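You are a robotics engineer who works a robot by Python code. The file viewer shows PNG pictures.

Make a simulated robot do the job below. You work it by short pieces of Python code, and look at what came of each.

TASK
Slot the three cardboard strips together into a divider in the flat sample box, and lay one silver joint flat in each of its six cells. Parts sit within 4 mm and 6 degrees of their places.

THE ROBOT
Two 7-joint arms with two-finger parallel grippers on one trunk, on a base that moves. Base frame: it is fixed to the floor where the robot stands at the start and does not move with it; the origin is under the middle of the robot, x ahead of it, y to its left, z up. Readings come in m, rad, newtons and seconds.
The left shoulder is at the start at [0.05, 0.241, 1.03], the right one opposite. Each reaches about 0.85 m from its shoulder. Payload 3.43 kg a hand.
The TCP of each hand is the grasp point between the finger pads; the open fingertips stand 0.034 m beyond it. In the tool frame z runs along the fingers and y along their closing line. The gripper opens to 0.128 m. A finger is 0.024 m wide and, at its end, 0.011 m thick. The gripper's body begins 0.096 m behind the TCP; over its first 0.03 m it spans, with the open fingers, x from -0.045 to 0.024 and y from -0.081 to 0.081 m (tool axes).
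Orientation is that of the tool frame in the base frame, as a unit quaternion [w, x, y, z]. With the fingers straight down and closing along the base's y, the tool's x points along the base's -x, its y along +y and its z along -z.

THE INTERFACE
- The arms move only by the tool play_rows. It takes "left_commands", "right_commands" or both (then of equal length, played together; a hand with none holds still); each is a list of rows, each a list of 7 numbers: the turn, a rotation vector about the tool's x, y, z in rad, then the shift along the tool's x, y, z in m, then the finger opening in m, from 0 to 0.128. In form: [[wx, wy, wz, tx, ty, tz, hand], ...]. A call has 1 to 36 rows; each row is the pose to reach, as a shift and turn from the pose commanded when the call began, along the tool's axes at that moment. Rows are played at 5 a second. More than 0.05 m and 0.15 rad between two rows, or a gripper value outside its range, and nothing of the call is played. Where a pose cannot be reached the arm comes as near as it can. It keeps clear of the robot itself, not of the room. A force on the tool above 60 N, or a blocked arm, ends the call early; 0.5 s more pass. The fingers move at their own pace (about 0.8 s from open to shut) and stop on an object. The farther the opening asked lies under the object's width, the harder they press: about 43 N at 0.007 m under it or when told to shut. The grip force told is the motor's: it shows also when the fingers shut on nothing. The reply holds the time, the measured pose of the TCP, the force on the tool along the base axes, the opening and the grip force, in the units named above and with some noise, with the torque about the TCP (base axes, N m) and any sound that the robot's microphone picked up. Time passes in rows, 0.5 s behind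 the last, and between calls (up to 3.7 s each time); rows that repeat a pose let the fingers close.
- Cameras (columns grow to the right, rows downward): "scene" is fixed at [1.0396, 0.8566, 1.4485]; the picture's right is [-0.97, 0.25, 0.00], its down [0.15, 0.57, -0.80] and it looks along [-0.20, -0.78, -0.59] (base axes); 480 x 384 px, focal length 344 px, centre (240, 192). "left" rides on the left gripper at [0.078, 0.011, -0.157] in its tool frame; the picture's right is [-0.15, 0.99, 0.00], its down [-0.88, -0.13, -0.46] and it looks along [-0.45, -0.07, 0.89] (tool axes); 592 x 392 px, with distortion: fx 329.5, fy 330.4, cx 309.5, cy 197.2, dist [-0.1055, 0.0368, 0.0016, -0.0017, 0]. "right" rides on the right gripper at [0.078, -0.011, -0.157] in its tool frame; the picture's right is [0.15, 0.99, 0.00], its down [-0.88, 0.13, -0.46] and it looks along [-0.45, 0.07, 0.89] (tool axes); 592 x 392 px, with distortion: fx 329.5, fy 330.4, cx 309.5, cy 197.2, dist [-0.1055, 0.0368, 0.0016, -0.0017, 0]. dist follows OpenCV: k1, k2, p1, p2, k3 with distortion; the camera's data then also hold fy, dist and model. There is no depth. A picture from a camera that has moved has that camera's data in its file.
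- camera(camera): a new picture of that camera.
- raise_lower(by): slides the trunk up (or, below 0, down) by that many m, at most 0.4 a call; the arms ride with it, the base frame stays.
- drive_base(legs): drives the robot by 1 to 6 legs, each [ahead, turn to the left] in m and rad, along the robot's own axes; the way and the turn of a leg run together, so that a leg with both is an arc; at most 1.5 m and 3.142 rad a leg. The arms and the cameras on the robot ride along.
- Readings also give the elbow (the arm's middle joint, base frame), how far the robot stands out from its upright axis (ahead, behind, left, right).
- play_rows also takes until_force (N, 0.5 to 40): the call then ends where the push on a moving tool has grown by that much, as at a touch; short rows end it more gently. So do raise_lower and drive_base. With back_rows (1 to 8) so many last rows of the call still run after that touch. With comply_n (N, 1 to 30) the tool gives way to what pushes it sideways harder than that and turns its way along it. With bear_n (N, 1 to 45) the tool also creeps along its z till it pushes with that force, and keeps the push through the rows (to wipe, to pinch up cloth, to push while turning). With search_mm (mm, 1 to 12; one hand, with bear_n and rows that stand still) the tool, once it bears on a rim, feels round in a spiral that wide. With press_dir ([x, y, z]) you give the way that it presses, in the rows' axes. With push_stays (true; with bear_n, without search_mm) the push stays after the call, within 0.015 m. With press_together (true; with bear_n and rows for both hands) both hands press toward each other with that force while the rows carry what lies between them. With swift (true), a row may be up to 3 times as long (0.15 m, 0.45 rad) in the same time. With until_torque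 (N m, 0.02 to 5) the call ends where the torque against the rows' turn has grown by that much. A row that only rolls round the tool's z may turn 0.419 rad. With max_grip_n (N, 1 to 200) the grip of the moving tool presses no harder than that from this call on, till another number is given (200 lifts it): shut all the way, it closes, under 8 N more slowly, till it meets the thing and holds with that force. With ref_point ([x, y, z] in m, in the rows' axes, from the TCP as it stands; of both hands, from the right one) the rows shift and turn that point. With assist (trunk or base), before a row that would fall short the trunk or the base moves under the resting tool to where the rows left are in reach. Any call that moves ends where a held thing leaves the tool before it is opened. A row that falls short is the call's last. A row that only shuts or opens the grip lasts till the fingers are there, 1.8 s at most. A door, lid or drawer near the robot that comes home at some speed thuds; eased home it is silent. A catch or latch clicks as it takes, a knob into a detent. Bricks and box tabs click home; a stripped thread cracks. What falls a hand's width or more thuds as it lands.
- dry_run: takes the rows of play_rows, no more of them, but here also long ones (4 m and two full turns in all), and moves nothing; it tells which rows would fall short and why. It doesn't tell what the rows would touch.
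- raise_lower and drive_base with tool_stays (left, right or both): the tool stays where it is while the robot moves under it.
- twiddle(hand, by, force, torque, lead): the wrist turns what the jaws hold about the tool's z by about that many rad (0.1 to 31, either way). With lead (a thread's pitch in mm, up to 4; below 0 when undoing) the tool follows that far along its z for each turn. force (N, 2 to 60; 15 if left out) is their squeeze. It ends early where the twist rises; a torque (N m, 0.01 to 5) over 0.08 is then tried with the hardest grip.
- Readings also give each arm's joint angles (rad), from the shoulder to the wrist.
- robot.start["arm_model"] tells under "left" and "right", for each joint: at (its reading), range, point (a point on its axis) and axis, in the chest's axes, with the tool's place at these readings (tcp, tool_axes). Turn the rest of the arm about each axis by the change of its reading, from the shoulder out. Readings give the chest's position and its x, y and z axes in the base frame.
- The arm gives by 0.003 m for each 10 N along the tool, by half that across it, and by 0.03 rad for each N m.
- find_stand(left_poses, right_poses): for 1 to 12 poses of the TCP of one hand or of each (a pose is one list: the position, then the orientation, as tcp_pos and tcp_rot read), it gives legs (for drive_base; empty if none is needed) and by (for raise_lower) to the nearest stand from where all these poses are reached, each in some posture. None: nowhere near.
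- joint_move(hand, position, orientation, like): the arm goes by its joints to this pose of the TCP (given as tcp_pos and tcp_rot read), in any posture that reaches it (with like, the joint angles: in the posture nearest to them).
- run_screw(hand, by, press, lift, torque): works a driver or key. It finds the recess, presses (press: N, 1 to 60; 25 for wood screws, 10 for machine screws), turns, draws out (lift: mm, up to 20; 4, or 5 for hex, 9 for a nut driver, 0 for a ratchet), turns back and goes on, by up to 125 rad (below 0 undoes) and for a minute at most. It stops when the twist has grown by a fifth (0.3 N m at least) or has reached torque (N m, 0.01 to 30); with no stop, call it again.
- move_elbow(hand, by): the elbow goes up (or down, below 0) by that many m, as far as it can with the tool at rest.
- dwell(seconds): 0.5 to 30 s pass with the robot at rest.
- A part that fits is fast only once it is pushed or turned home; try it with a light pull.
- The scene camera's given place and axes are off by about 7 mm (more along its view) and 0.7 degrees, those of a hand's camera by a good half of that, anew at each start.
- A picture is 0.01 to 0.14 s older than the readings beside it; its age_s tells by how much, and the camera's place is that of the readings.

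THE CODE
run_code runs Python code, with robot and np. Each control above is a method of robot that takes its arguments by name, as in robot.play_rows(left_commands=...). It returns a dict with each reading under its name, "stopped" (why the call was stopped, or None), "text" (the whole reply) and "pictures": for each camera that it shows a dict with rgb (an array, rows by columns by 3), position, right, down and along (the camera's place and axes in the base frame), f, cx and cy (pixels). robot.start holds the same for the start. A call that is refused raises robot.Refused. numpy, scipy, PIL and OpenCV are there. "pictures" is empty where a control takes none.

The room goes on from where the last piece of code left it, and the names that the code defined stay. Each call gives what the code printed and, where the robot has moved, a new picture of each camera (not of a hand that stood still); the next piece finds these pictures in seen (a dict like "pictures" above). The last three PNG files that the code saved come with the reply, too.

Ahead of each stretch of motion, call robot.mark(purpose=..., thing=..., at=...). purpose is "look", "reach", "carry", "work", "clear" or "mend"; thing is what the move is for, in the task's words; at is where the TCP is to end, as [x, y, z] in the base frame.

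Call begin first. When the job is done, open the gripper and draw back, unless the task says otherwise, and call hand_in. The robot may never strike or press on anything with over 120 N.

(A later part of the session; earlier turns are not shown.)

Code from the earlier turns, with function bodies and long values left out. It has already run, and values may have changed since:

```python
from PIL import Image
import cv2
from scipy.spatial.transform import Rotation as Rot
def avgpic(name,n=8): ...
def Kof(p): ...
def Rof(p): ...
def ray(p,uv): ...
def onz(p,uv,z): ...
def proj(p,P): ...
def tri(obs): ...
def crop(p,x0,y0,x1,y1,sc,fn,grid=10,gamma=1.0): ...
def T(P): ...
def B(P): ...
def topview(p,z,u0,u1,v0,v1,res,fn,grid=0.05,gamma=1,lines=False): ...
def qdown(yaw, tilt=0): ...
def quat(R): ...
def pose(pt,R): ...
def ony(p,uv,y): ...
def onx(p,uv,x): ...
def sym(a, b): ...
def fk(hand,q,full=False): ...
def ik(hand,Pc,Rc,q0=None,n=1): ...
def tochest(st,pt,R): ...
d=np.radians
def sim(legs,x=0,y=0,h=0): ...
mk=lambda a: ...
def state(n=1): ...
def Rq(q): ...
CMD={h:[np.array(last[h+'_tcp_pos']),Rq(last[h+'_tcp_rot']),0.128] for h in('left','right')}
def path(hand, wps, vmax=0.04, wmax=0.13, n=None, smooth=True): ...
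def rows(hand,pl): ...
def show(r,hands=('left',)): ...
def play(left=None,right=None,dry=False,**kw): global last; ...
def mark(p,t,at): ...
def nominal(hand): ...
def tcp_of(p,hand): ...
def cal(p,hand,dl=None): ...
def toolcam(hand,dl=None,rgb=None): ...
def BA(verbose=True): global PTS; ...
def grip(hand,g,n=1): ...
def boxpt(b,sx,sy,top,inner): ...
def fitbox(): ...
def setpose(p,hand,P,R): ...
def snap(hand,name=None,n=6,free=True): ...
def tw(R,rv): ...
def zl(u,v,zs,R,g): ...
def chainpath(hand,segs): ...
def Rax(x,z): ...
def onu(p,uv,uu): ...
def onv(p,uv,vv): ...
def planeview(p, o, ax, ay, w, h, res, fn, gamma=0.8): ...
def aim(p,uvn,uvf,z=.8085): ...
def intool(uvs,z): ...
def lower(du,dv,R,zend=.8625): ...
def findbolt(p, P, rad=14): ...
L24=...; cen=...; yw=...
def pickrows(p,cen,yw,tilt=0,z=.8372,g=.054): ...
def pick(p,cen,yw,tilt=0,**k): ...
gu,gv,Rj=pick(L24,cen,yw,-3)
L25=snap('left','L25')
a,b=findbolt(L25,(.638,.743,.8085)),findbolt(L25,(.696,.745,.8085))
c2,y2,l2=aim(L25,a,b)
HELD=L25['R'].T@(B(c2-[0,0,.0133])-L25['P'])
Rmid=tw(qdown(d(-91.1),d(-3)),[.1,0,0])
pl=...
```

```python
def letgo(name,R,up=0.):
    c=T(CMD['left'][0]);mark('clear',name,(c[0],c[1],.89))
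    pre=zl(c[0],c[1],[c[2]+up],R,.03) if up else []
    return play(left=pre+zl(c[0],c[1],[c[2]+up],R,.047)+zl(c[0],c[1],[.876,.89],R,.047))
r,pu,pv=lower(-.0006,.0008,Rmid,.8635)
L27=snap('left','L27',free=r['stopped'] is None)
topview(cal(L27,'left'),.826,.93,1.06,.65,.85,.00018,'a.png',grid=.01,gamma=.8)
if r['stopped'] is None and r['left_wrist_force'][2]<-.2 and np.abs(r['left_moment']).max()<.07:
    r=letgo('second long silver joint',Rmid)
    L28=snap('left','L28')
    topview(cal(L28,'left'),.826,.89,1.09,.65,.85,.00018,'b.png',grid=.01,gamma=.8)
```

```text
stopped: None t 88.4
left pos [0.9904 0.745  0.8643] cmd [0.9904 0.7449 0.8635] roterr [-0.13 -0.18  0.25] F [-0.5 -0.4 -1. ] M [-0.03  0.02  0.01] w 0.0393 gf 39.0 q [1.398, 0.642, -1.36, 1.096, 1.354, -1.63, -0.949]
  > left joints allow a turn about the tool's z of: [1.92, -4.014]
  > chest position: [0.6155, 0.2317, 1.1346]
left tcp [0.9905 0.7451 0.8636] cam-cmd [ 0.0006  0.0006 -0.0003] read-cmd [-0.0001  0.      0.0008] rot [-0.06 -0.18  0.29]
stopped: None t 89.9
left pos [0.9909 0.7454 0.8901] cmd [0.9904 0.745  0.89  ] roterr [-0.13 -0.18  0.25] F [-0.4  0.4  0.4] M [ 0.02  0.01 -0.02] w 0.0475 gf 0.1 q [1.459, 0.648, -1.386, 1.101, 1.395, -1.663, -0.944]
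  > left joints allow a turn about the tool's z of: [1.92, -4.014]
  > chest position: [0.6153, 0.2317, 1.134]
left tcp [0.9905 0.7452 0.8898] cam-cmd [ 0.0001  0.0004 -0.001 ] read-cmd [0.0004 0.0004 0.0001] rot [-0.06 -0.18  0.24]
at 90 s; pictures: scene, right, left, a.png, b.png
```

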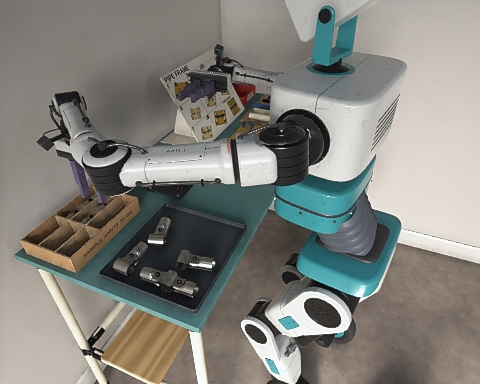

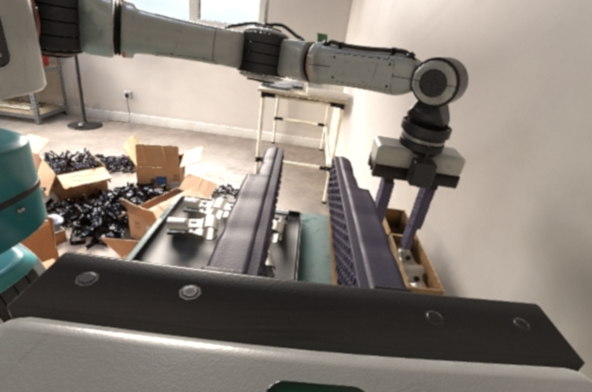

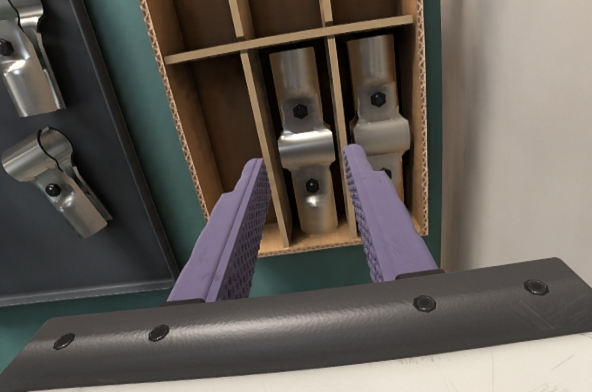

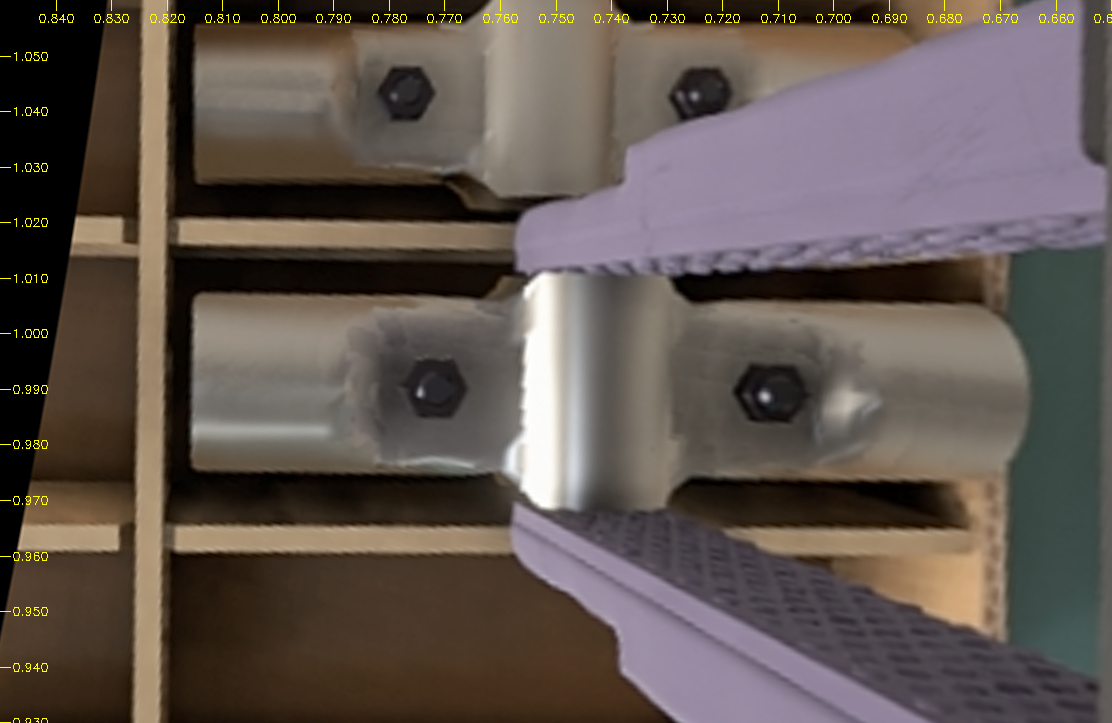

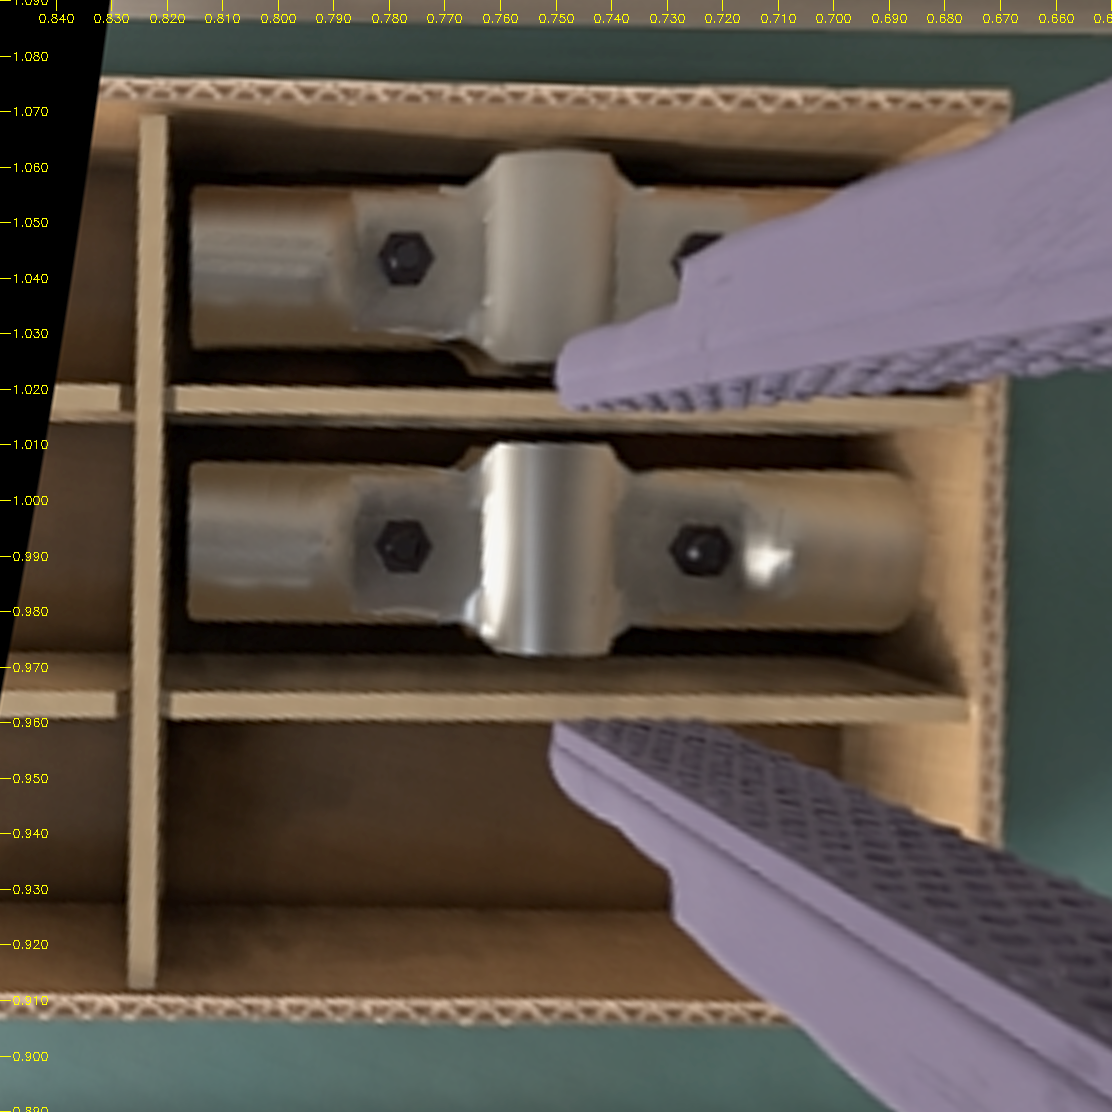

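```python
a,b=findbolt(L24,(.642,.882,.8085)),findbolt(L24,(.70,.882,.8085));cen,yw,ln=aim(L24,a,b);print(a,b,cen,yw,ln)
assert abs(ln-.0577)<.002
Rj=qdown(d(yw-.3))
mark('reach','third long silver joint',(cen[0],cen[1],.837))
pl=path('left',[((.715,.865,.885),Rj,.058),((cen[0]+.002,cen[1],.862),Rj,.058)],vmax=.043,wmax=.135)
assert 'every row' in play(left=pl+zl(cen[0],cen[1],[.85,.837],Rj,.058),dry=True)['text']
r=play(left=pl)
L29=snap('left','L29')
a,b=findbolt(L29,(.642,.882,.8085)),findbolt(L29,(.70,.882,.8085));cen,yw,ln=aim(L29,a,b);print(a,b,cen,yw,ln)
assert abs(ln-.0577)<.001
gu,gv,Rj=pick(L29,cen,yw,0)
L30=snap('left','L30')
a,b=findbolt(L30,(.642,.882,.8085)),findbolt(L30,(.70,.882,.8085));c2,y2,l2=aim(L30,a,b);print(a,b,c2,y2,l2)
HELD=L30['R'].T@(B(c2-[0,0,.0133])-L30['P']);print('held',HELD)
```

```text
(np.float64(516.125), np.float64(96.625)) (np.float64(504.375), np.float64(178.375)) [0.6716 0.8818 0.8085] 0.2184378131077407 0.0571888823261932
17 rows; every row is in reach
stopped: None t 93.4
left pos [0.6742 0.8819 0.8603] cmd [0.6736 0.8818 0.862 ] roterr [-0.07 -0.15  0.05] F [0.6 0.1 0.2] M [-0.02  0.01  0.04] w 0.0583 gf 0.1 q [1.141, 1.806, -1.361, 2.442, 1.471, -1.361, 0.859]
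  > left joints allow a turn about the tool's z of: [3.84, -2.094]
  > chest position: [0.6151, 0.2318, 1.1354]
left tcp [0.6741 0.882  0.8611] cam-cmd [ 0.0018  0.0006 -0.0021] read-cmd [ 0.0006  0.     -0.0016] rot [-0.03 -0.06  0.08]
(np.float64(300.625), np.float64(114.375)) (np.float64(314.125), np.float64(196.125)) [0.6736 0.8833 0.8085] 0.012657050294648949 0.05795410173935009
4 rows; every row is in reach
stopped: None t 95.1
left pos [0.6716 0.8844 0.8374] cmd [0.6732 0.8831 0.8372] roterr [ 0.04 -0.11  0.03] F [ 0.3 -0.3  0.3] M [ 0.03 -0.06 -0.03] w 0.0395 gf 38.5 q [1.091, 1.785, -1.415, 2.424, 1.395, -1.292, 0.874]
  > left joints allow a turn about the tool's z of: [3.84, -2.094]
  > chest position: [0.6151, 0.2319, 1.1354]
left tcp [0.6732 0.8833 0.837 ] cam-cmd [ 0.0017 -0.0005 -0.0009] read-cmd [-0.0016  0.0012  0.0002] rot [0.05 0.03 0.06]
(np.float64(296.875), np.float64(126.125)) (np.float64(312.375), np.float64(214.625)) [0.6733 0.883  0.8085] 0.16510750973103486 0.05778320191734025
held [-0.0002 -0.0003  0.0418]
at 95 s; pictures: scene, left
```

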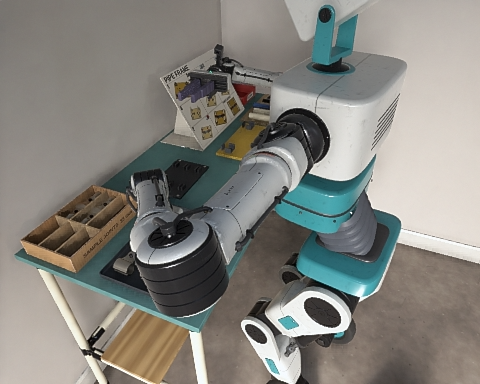

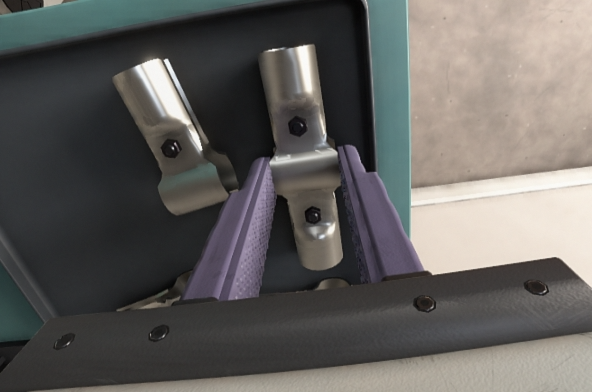

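```python
Rnear=tw(qdown(d(-91.1)),[.1,.2,0])
mark('carry','third long silver joint',(.9355,.7465,.8645))
pl=chainpath('left',[[(B([gu+du,gv,z]),Rj,.03) for du,z in[(0.0005,.843),(.003,.857),(.009,.874),(.02,.888)]],dict(w=[((.77,.835,.908),qdown(d(-33)),.03),((.928,.75,.908),Rnear,.03),((.9355,.7465,.893),Rnear,.03)],vmax=.04,wmax=.135)])
if 'every row' in play(left=pl,dry=True)['text']:
    r=play(left=pl)
    L31=snap('left','L31');print('joint centre',T(L31['P']+L31['R']@HELD))
    topview(cal(L31,'left'),.826,.88,1.07,.65,.85,.00017,'a.png',grid=.01,gamma=.8)
```

```text
18 rows; every row is in reach
stopped: None t 99.2
left pos [0.9361 0.7468 0.8929] cmd [0.9355 0.7465 0.893 ] roterr [-0.1 -0.2  0.1] F [ 0.2  0.  -2. ] M [ 0.01 -0.    0.  ] w 0.0395 gf 38.3 q [1.372, 0.817, -1.278, 1.436, 1.415, -1.698, -0.792]
  > left joints allow a turn about the tool's z of: [2.094, -3.84]
  > chest position: [0.617, 0.2319, 1.1347]
left tcp [0.9355 0.7465 0.893 ] cam-cmd [-0.0004 -0.0004  0.0003] read-cmd [ 0.0006  0.0003 -0.0001] rot [-0.03 -0.18  0.18]
joint centre [0.9352 0.7464 0.8512]
at 99 s; pictures: scene, right, left, a.png
```

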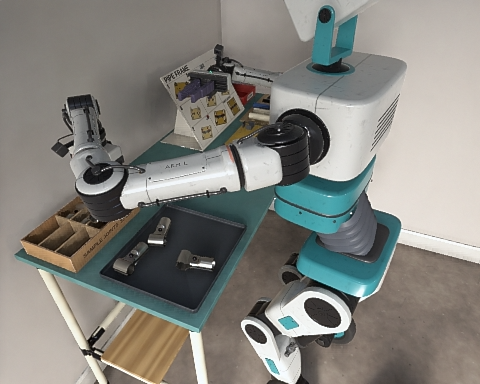

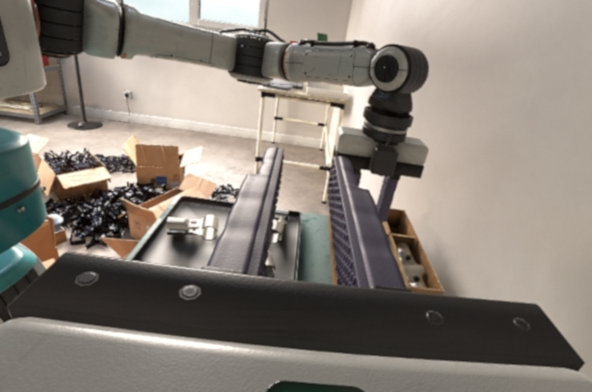

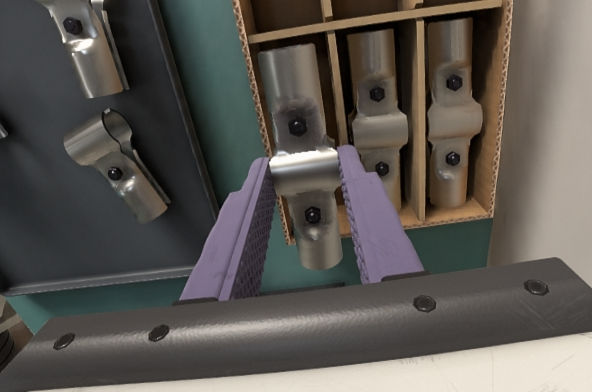

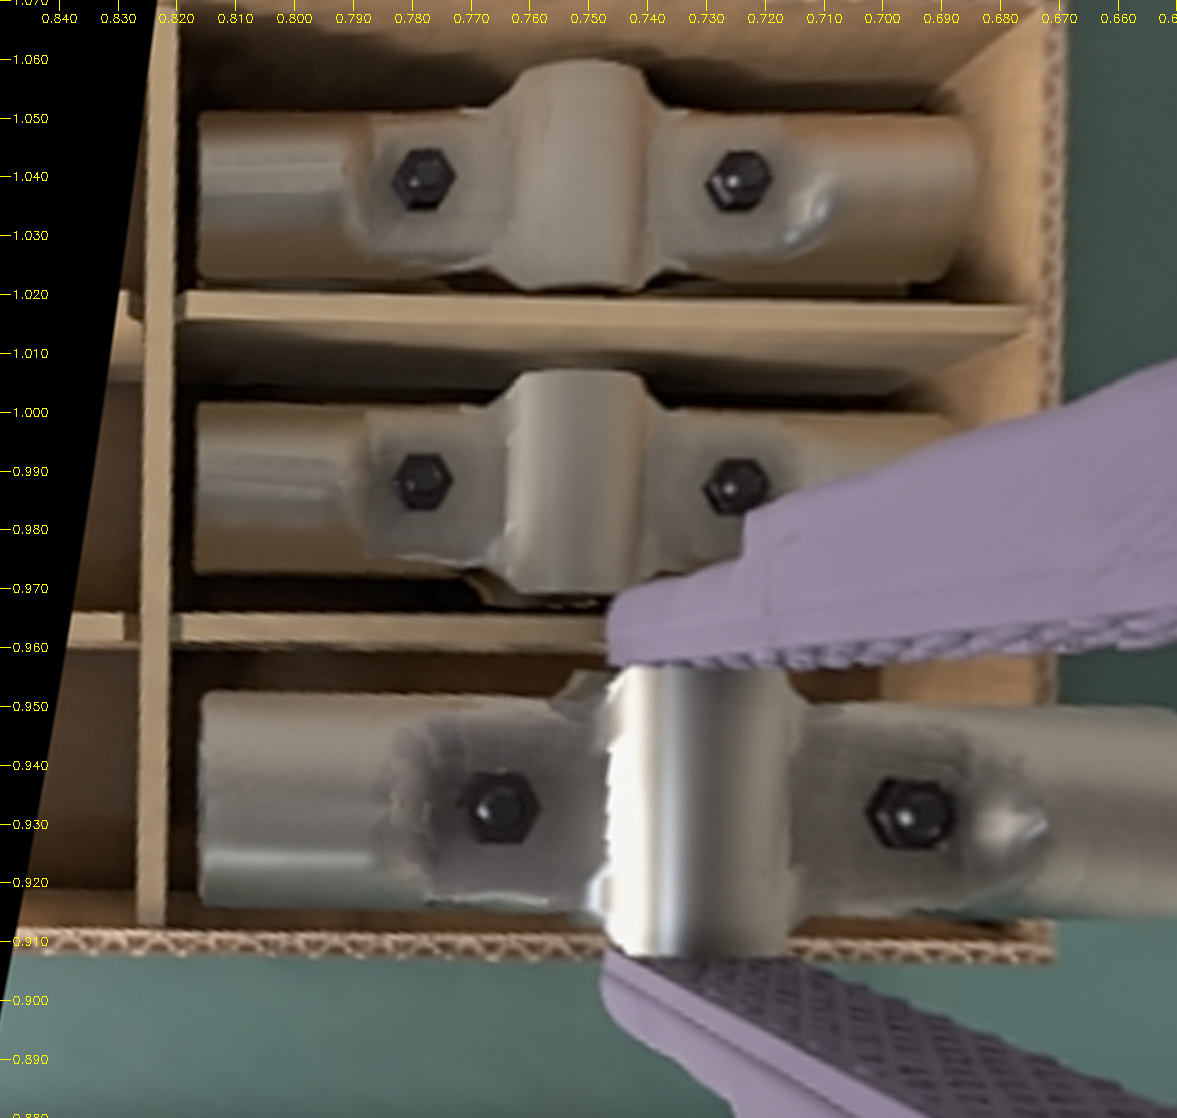

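```python
r,pu,pv=lower(.0005,.0014,Rnear,.8643)
L32=snap('left','L32',free=r['stopped'] is None)
if r['stopped'] is None and r['left_wrist_force'][2]<-.2 and np.abs(r['left_moment']).max()<.07:
    r=letgo('third long silver joint',Rnear)
    L33=snap('left','L33')
    topview(cal(L33,'left'),.826,.89,1.09,.65,.85,.00018,'b.png',grid=.01,gamma=.8)
    topview(cal(L33,'left'),.8085,.73,.85,.68,.88,.00018,'a.png',grid=.01,gamma=.8)
```

```text
stopped: None t 100.9
left pos [0.9365 0.747  0.8643] cmd [0.936  0.7479 0.8643] roterr [-0.1  -0.2   0.26] F [ 0.6 -0.  -2.5] M [-0.02 -0.01 -0.02] w 0.0395 gf 38.8 q [1.34, 0.822, -1.323, 1.429, 1.405, -1.625, -0.798]
  > left joints allow a turn about the tool's z of: [2.094, -3.84]
  > chest position: [0.6172, 0.2318, 1.1347]
left tcp [0.9361 0.7477 0.8643] cam-cmd [-0.0001  0.     -0.    ] read-cmd [ 0.0005 -0.0008  0.    ] rot [-0.08 -0.16  0.29]
stopped: None t 102.3
left pos [0.9349 0.7476 0.8899] cmd [0.936  0.7479 0.89  ] roterr [-0.1  -0.2   0.26] F [-0.1 -0.1 -0.8] M [ 0.01 -0.02  0.03] w 0.0473 gf 0.0 q [1.379, 0.822, -1.302, 1.435, 1.424, -1.677, -0.794]
  > left joints allow a turn about the tool's z of: [2.094, -3.84]
  > chest position: [0.6169, 0.2319, 1.1347]
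left tcp [0.936  0.7476 0.8898] cam-cmd [ 0.001 -0.001 -0.001] read-cmd [-0.0011 -0.0003 -0.0001] rot [-0.09 -0.22  0.22]
at 102 s; pictures: scene, right, left, b.png, a.png
```

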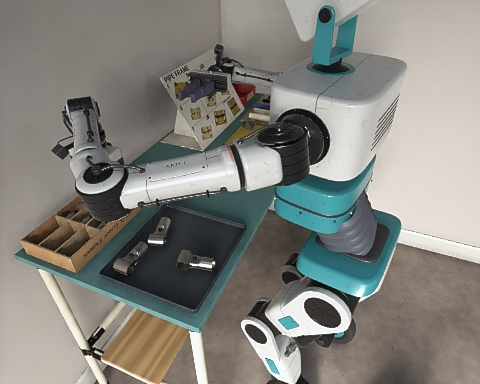

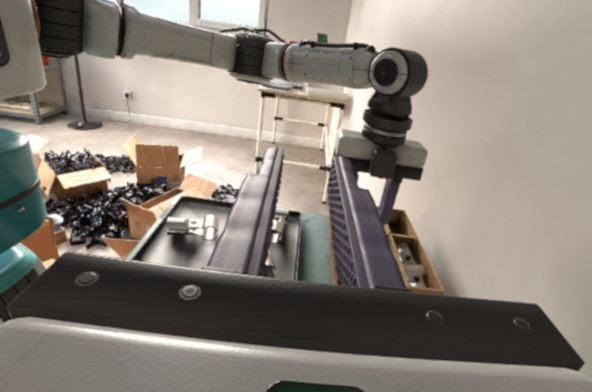

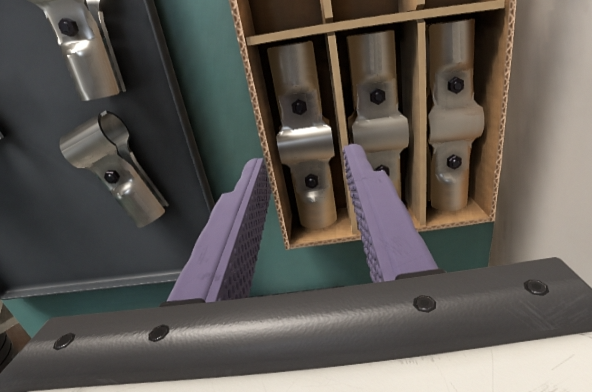

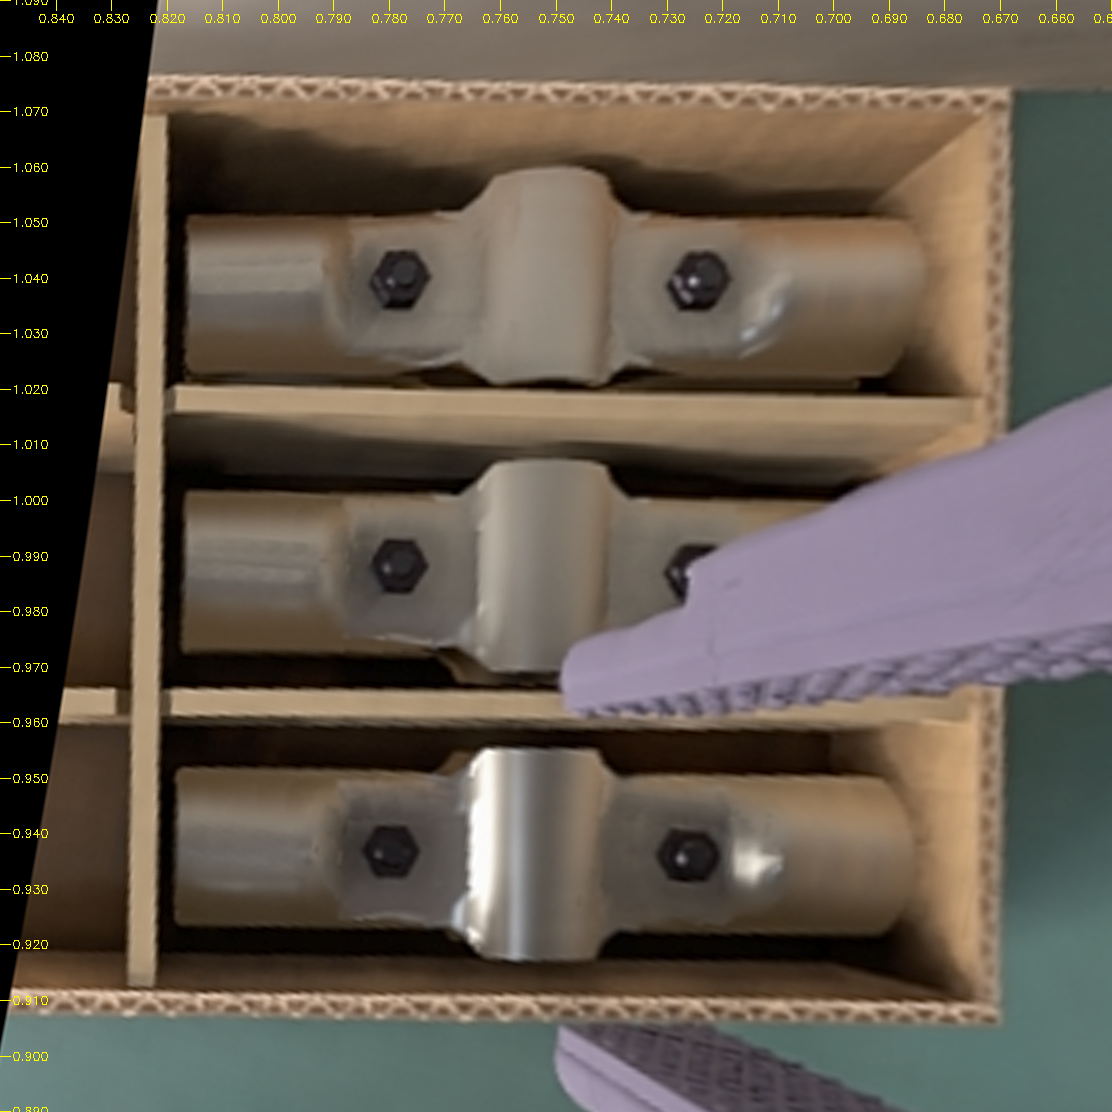

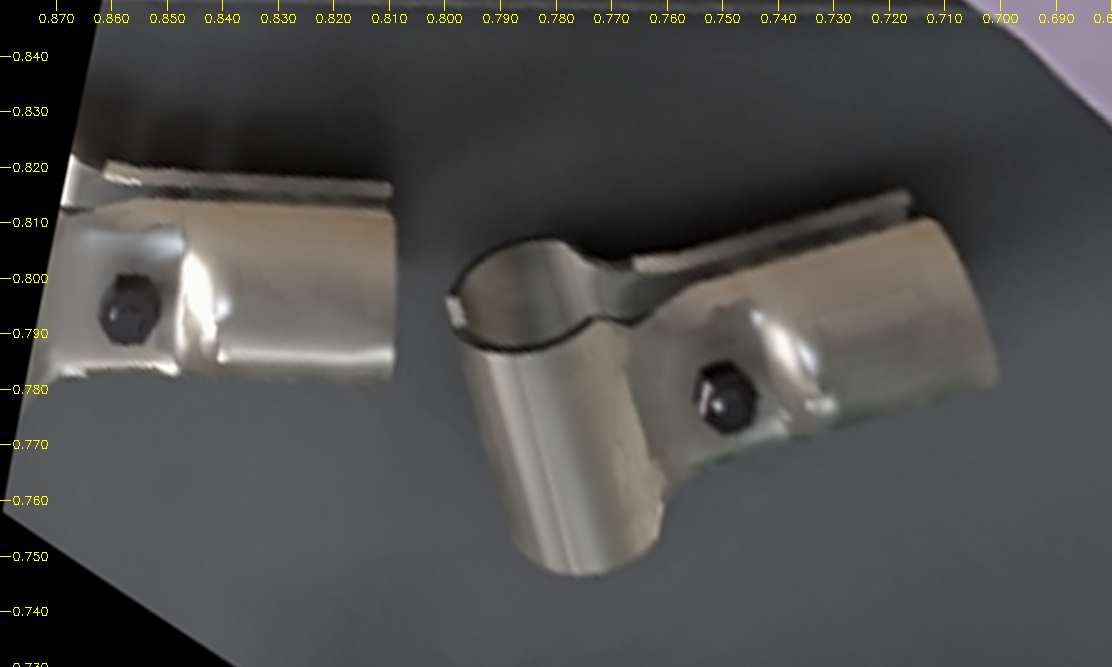

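```python
Rj=qdown(d(-74.7))
mark('reach','first short silver joint',(.7707,.7772,.837))
pl=path('left',[((.80,.772,.885),Rj,.058),((.7707,.7772,.862),Rj,.058)],vmax=.04)
assert 'every row' in play(left=pl,dry=True)['text']
r=play(left=pl)
L34=snap('left','L34')
def alignview(p,cen,yw,z,fn,res=.00012):
    f=np.array([np.cos(d(yw)),np.sin(d(yw)),0]);l=np.array([-f[1],f[0],0])
    o=np.array([cen[0],cen[1],z])-f*.03+l*.04
    im=planeview(cal(p,'left'),o,f,-l,.125,.08,res,None)
    for y in(-.02,-.0155,0,.0155,.02):
        Y=int(round((.04-y)/res))
        for x in range(60,im.shape[1],24):cv2.line(im,(x,Y),(x+5,Y),(0,255,0),1)
    for x in(-.0163,0,.029,.07,.075,.08):
        X=int(round((.03+x)/res))
        for y in range(0,im.shape[0],24):cv2.line(im,(X,y),(X,y+5),(0,255,0),1)
    Image.fromarray(im).save(fn)
bo=T(onz(cal(L34,'left'),[findbolt(L34,(.7785,.7492,.8085))],.8085))[0];yw=-74.5
cen=bo-.029*np.array([np.cos(d(yw)),np.sin(d(yw)),0]);print(bo,cen)
alignview(L34,cen,yw,.8085,'a.png');alignview(L34,cen,yw,.799,'b.png')
```

```text
6 rows; every row is in reach
stopped: None t 103.9
left pos [0.7692 0.7774 0.8625] cmd [0.7707 0.7772 0.862 ] roterr [-0.29 -0.14  0.04] F [-0.4  0.1  0.5] M [ 0.01 -0.    0.01] w 0.0586 gf 0.1 q [1.223, 1.241, -1.307, 2.171, 1.442, -1.573, -0.183]
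  > left joints allow a turn about the tool's z of: [2.793, -3.142]
  > chest position: [0.617, 0.2318, 1.1348]
left tcp [0.7702 0.7772 0.862 ] cam-cmd [-0.0008  0.     -0.0005] read-cmd [-0.0014  0.0002  0.0005] rot [-0.23 -0.15  0.06]
[0.7802 0.7496 0.8085] [0.7725 0.7776 0.8085]
at 104 s; pictures: scene, left, a.png, b.png
```

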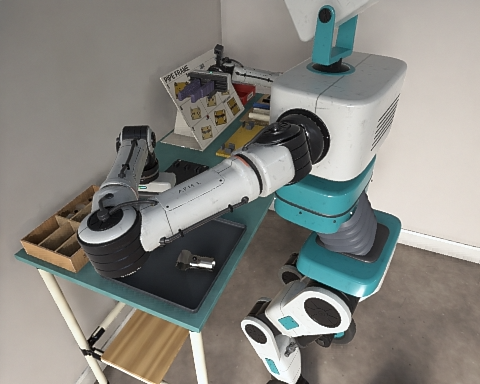

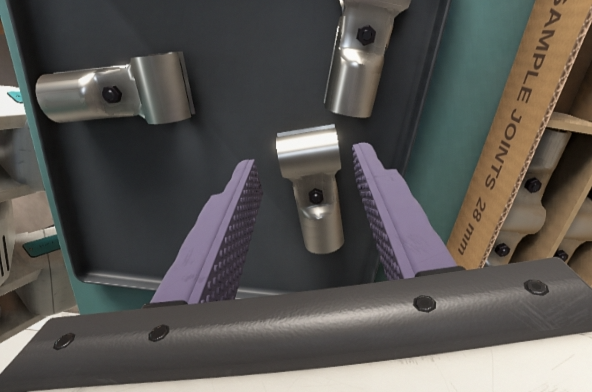

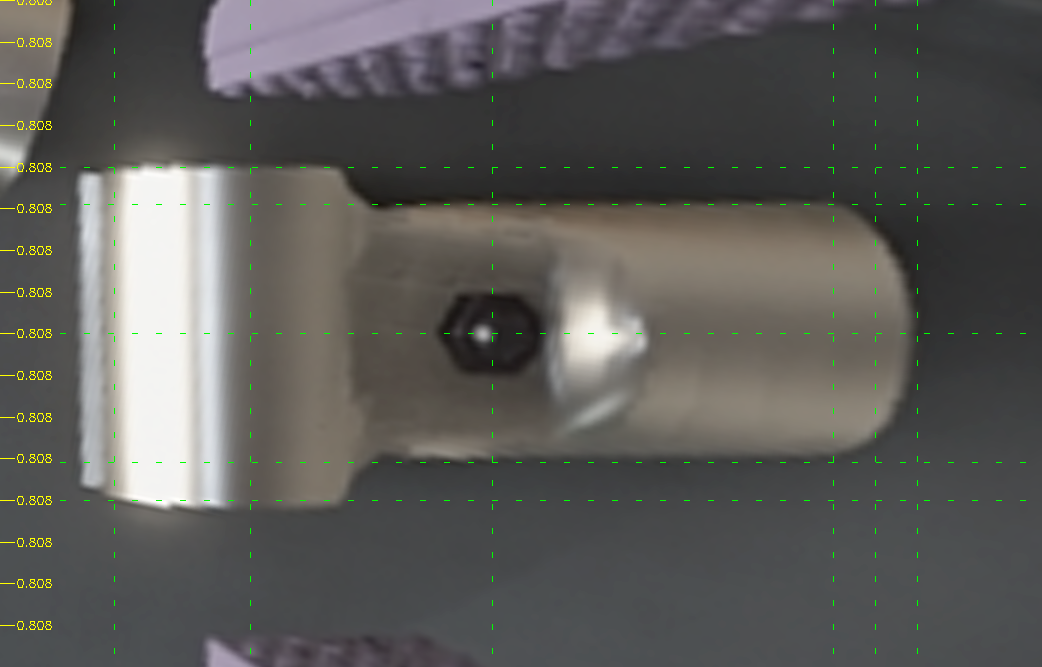

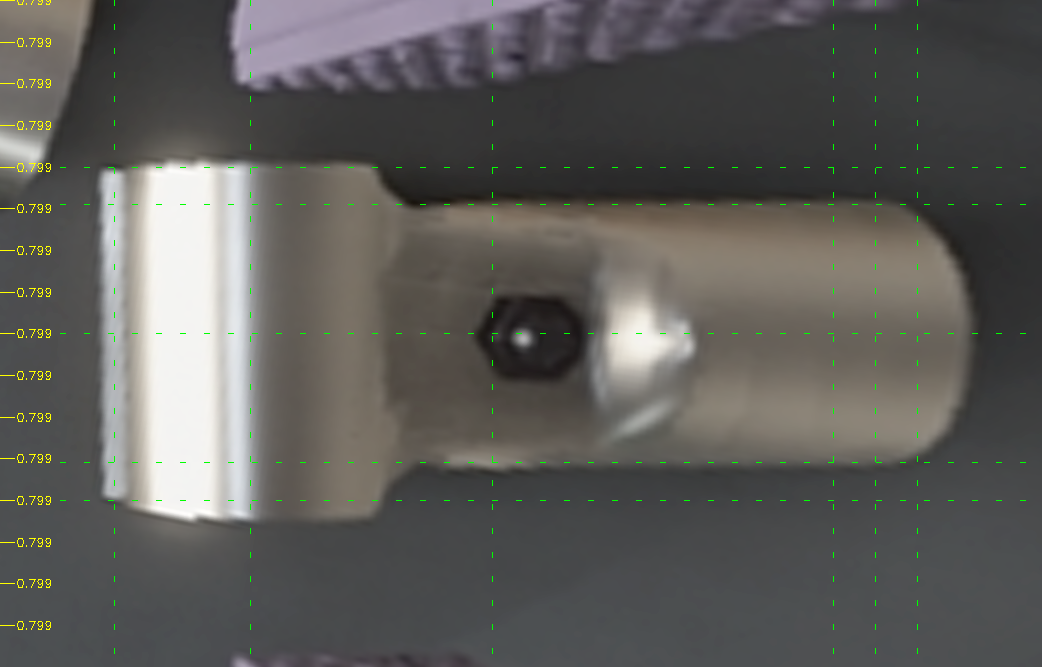

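```python
gu,gv,Rj=pick(L34,cen,-74.4,0)
L35=snap('left','L35')
def held_short(p,P,yw):
    uv=findbolt(p,P);bo=T(onz(cal(p,'left'),[uv],.8085))[0]
    c=bo+.0012*np.array([np.cos(d(yw)),np.sin(d(yw)),0])-[0,0,.0133]
    H=p['R'].T@(B(c)-p['P']);print('bolt',uv,'held centre',H);return H
HELD=held_short(L35,bo,-74.4)
mark('carry','first short silver joint',(1.045,.907,.864))
r=play(left=[(B([gu+du,gv,z]),Rj,.03) for du,z in[(0,.843),(.002,.857),(.008,.875),(.018,.89)]])
L36=snap('left','L36')
Image.fromarray(np.hstack([crop(L35,240,120,380,300,4.5,'t.png',10,gamma=.8),crop(L36,240,120,380,300,4.5,'t.png',10,gamma=.8)])).save('t.png')
```

```text
4 rows; every row is in reach
stopped: None t 105.6
left pos [0.7738 0.7756 0.8381] cmd [0.773  0.7775 0.8372] roterr [-0.29 -0.14  0.37] F [-0.7  0.1  0.5] M [ 0.03 -0.03  0.  ] w 0.0394 gf 38.0 q [1.171, 1.225, -1.335, 2.143, 1.381, -1.518, -0.183]
  > left joints allow a turn about the tool's z of: [2.793, -3.142]
  > chest position: [0.617, 0.2319, 1.1348]
left tcp [0.7732 0.7771 0.8371] cam-cmd [ 0.0005  0.     -0.0012] read-cmd [ 0.0008 -0.0018  0.0009] rot [-0.17 -0.17  0.36]
bolt (np.float64(312.125), np.float64(213.625)) held centre [-0.0296 -0.0003  0.042 ]
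stopped: None t 106.9
left pos [0.7912 0.7768 0.8911] cmd [0.791  0.7775 0.89  ] roterr [-0.15 -0.07  0.37] F [-0.5  0.4 -1.9] M [ 0.05  0.05 -0.01] w 0.0394 gf 37.6 q [1.272, 1.199, -1.251, 2.093, 1.499, -1.655, -0.216]
  > left joints allow a turn about the tool's z of: [2.793, -3.142]
  > chest position: [0.6171, 0.2319, 1.1348]
left tcp [0.7913 0.7774 0.8904] cam-cmd [0.0015 0.0001 0.0005] read-cmd [ 0.0002 -0.0008  0.0011] rot [-0.21 -0.01  0.33]
at 107 s; pictures: scene, right, left, t.png
```

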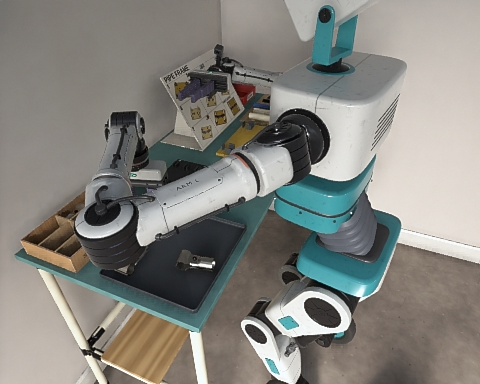

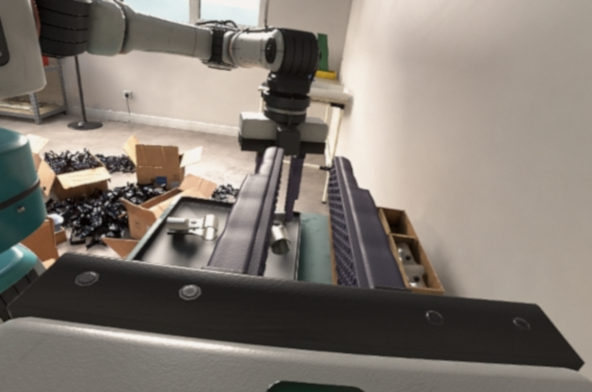

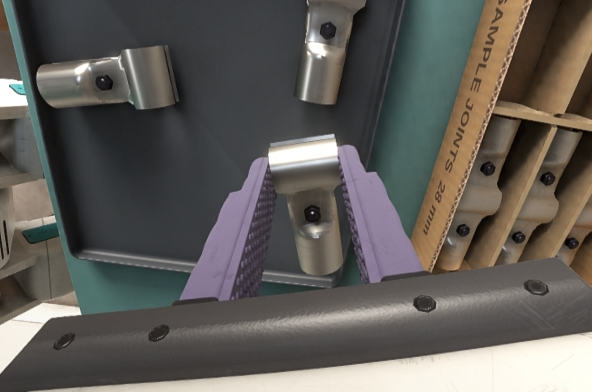

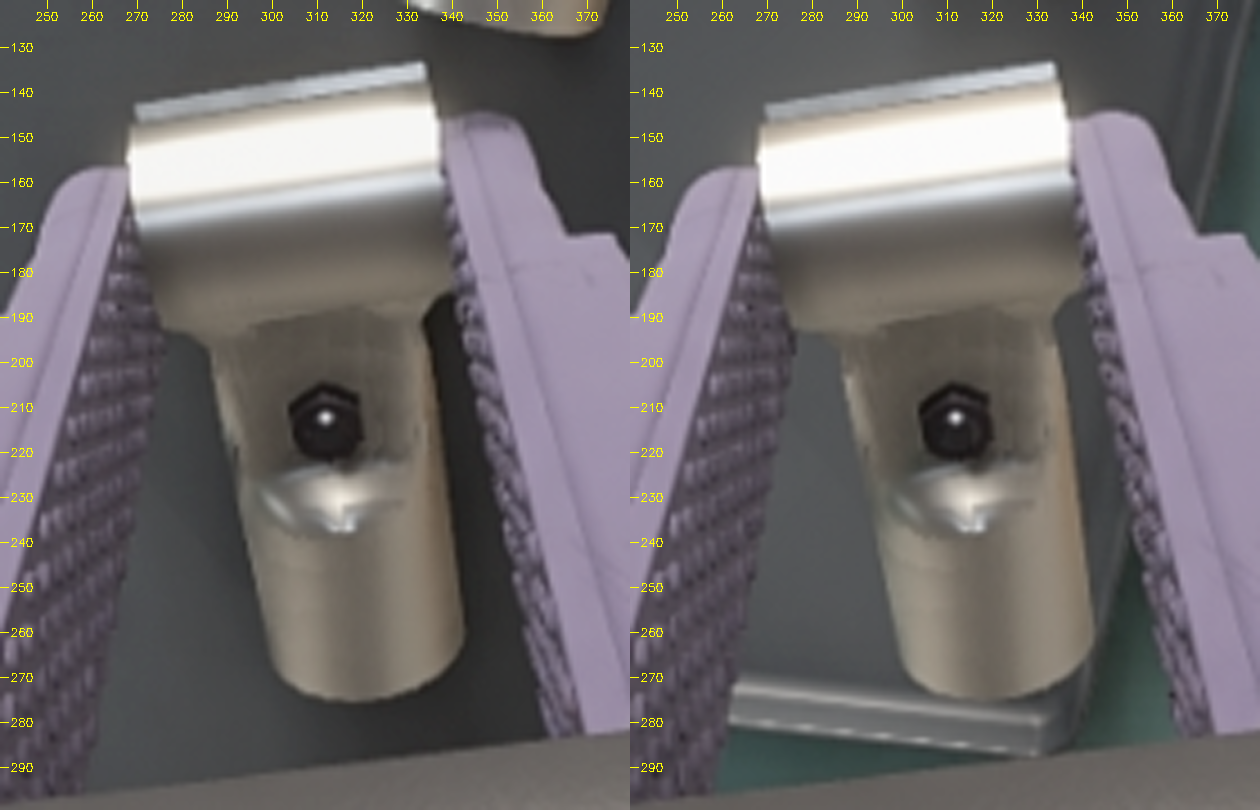

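```python
Rfar=tw(qdown(d(-91.2)),[.15,-3,0])
pl=path('left',[((.86,.81,.906),tw(qdown(d(-80)),[0,-1,0]),.03),((1.036,.901,.908),Rfar,.03),((1.0445,.9052,.893),Rfar,.03)],vmax=.04)
if 'every row' in play(left=pl+zl(1.0455,.907,[.878,.863],Rfar,.03),dry=True)['text']:
    r=play(left=pl)
    L37=snap('left','L37');print('joint centre',T(L37['P']+L37['R']@HELD))
    topview(cal(L37,'left'),.826,.95,1.11,.78,.96,.00016,'a.png',grid=.01,gamma=.8)
```

```text
11 rows; every row is in reach
stopped: None t 109.1
left pos [1.0434 0.9069 0.8917] cmd [1.0445 0.9052 0.893 ] roterr [-0.08 -0.13 -0.01] F [-1.2 -0.3 -1.4] M [ 0.06  0.01 -0.01] w 0.0394 gf 38.2 q [1.463, 0.709, -1.276, 0.618, 1.335, -1.578, -1.499]
  > left joints allow a turn about the tool's z of: [1.396, -4.538]
  > chest position: [0.6171, 0.2318, 1.1349]
left tcp [1.0442 0.906  0.8921] cam-cmd [-0.0001  0.0018 -0.003 ] read-cmd [-0.0011  0.0016 -0.0012] rot [-0.1  -0.14  0.03]
joint centre [1.0456 0.8764 0.85  ]
at 109 s; pictures: scene, right, left, a.png
```

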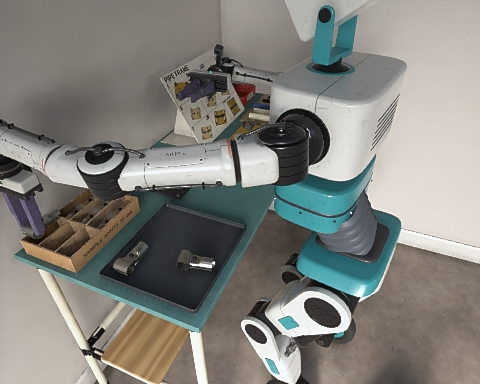

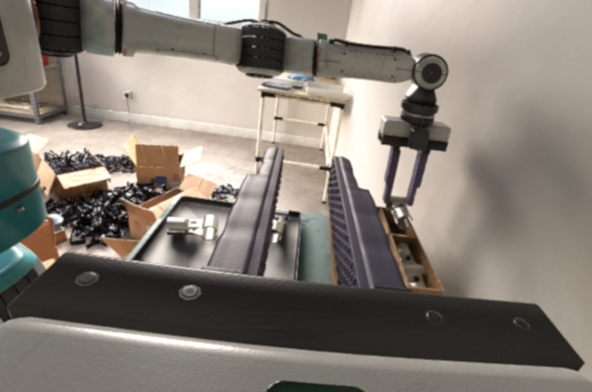

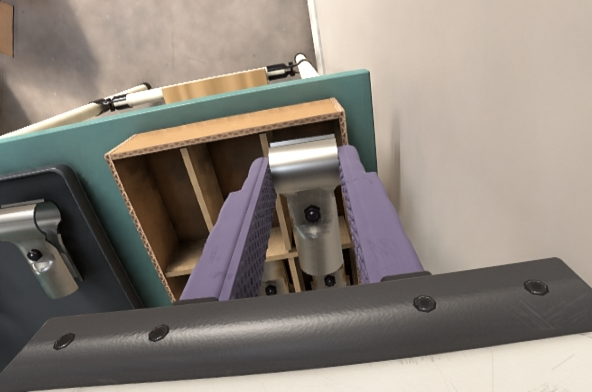

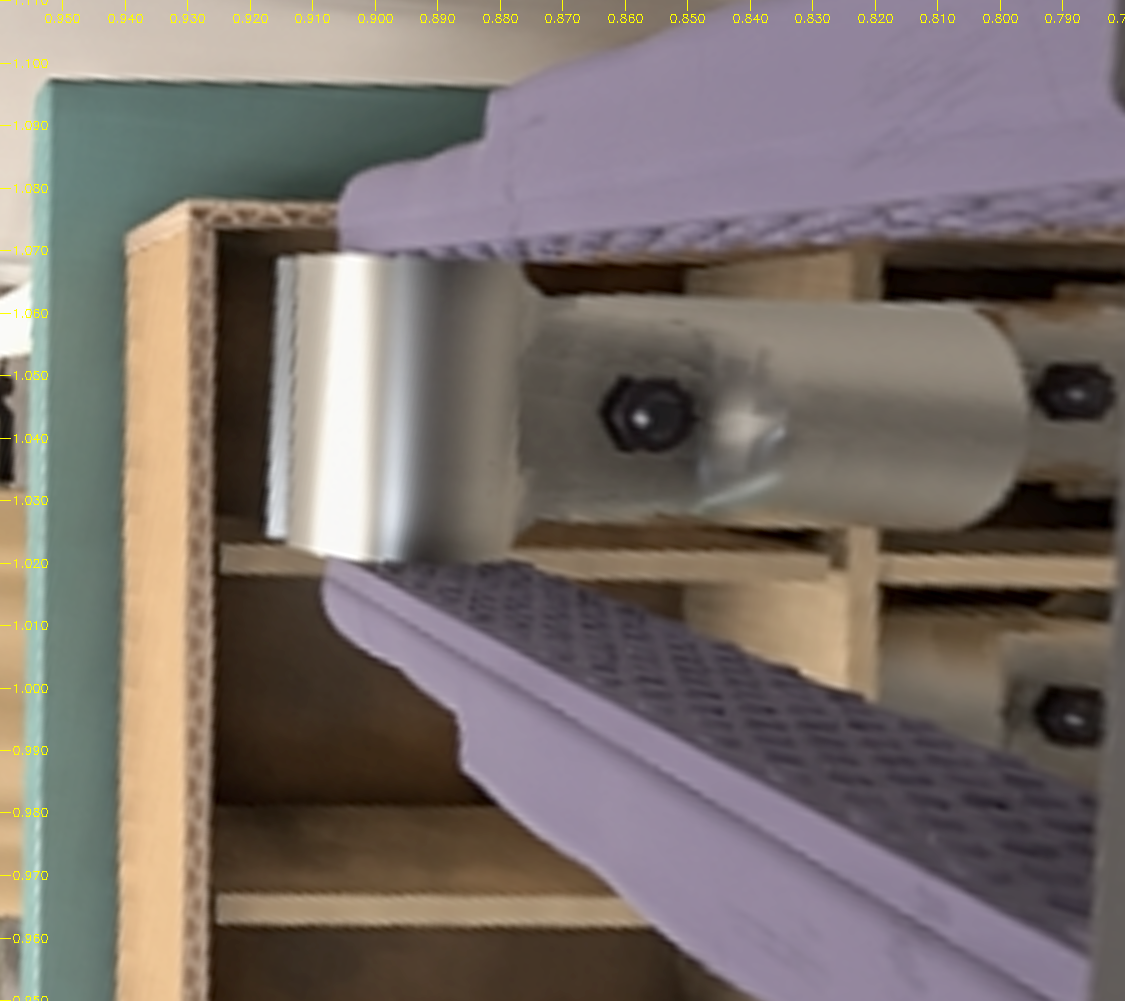

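```python
Rfar2=tw(Rfar,[0,0,.3])
r,pu,pv=lower(.0012,-.0014,Rfar2,.864)
L38=snap('left','L38',free=r['stopped'] is None)
topview(cal(L38,'left'),.826,.98,1.10,.78,.96,.00018,'a.png',grid=.01,gamma=.8)
if r['stopped'] is None and r['left_wrist_force'][2]<0 and np.abs(r['left_moment']).max()<.09:
    r=letgo('first short silver joint',Rfar2)
    L39=snap('left','L39')
    topview(cal(L39,'left'),.826,.89,1.09,.78,.96,.00018,'b.png',grid=.01,gamma=.8)
```

```text
stopped: None t 111.0
left pos [1.0439 0.9036 0.8633] cmd [1.0457 0.9039 0.864 ] roterr [-0.09 -0.13  0.21] F [ 0.1  0.5 -0.2] M [ 0.    0.01 -0.01] w 0.0394 gf 37.6 q [1.41, 0.698, -1.267, 0.607, 1.332, -1.529, -1.489]
  > left joints allow a turn about the tool's z of: [1.396, -4.538]
  > chest position: [0.617, 0.2319, 1.1349]
left tcp [1.0451 0.9041 0.8638] cam-cmd [-0.0008  0.0013 -0.0001] read-cmd [-0.0017 -0.0003 -0.0007] rot [-0.06 -0.15  0.27]
stopped: None t 112.4
left pos [1.0452 0.904  0.8893] cmd [1.0456 0.9039 0.89  ] roterr [-0.09 -0.13  0.21] F [-0.7 -0.4  0.2] M [-0.01  0.01  0.01] w 0.0473 gf 0.0 q [1.454, 0.7, -1.26, 0.609, 1.319, -1.578, -1.489]
  > left joints allow a turn about the tool's z of: [1.396, -4.538]
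  > chest position: [0.6169, 0.2318, 1.1349]
left tcp [1.0456 0.9037 0.8896] cam-cmd [ 0.0004 -0.001  -0.0011] read-cmd [-0.0004  0.0001 -0.0007] rot [-0.08 -0.11  0.21]
at 112 s; pictures: scene, right, left, a.png, b.png
```

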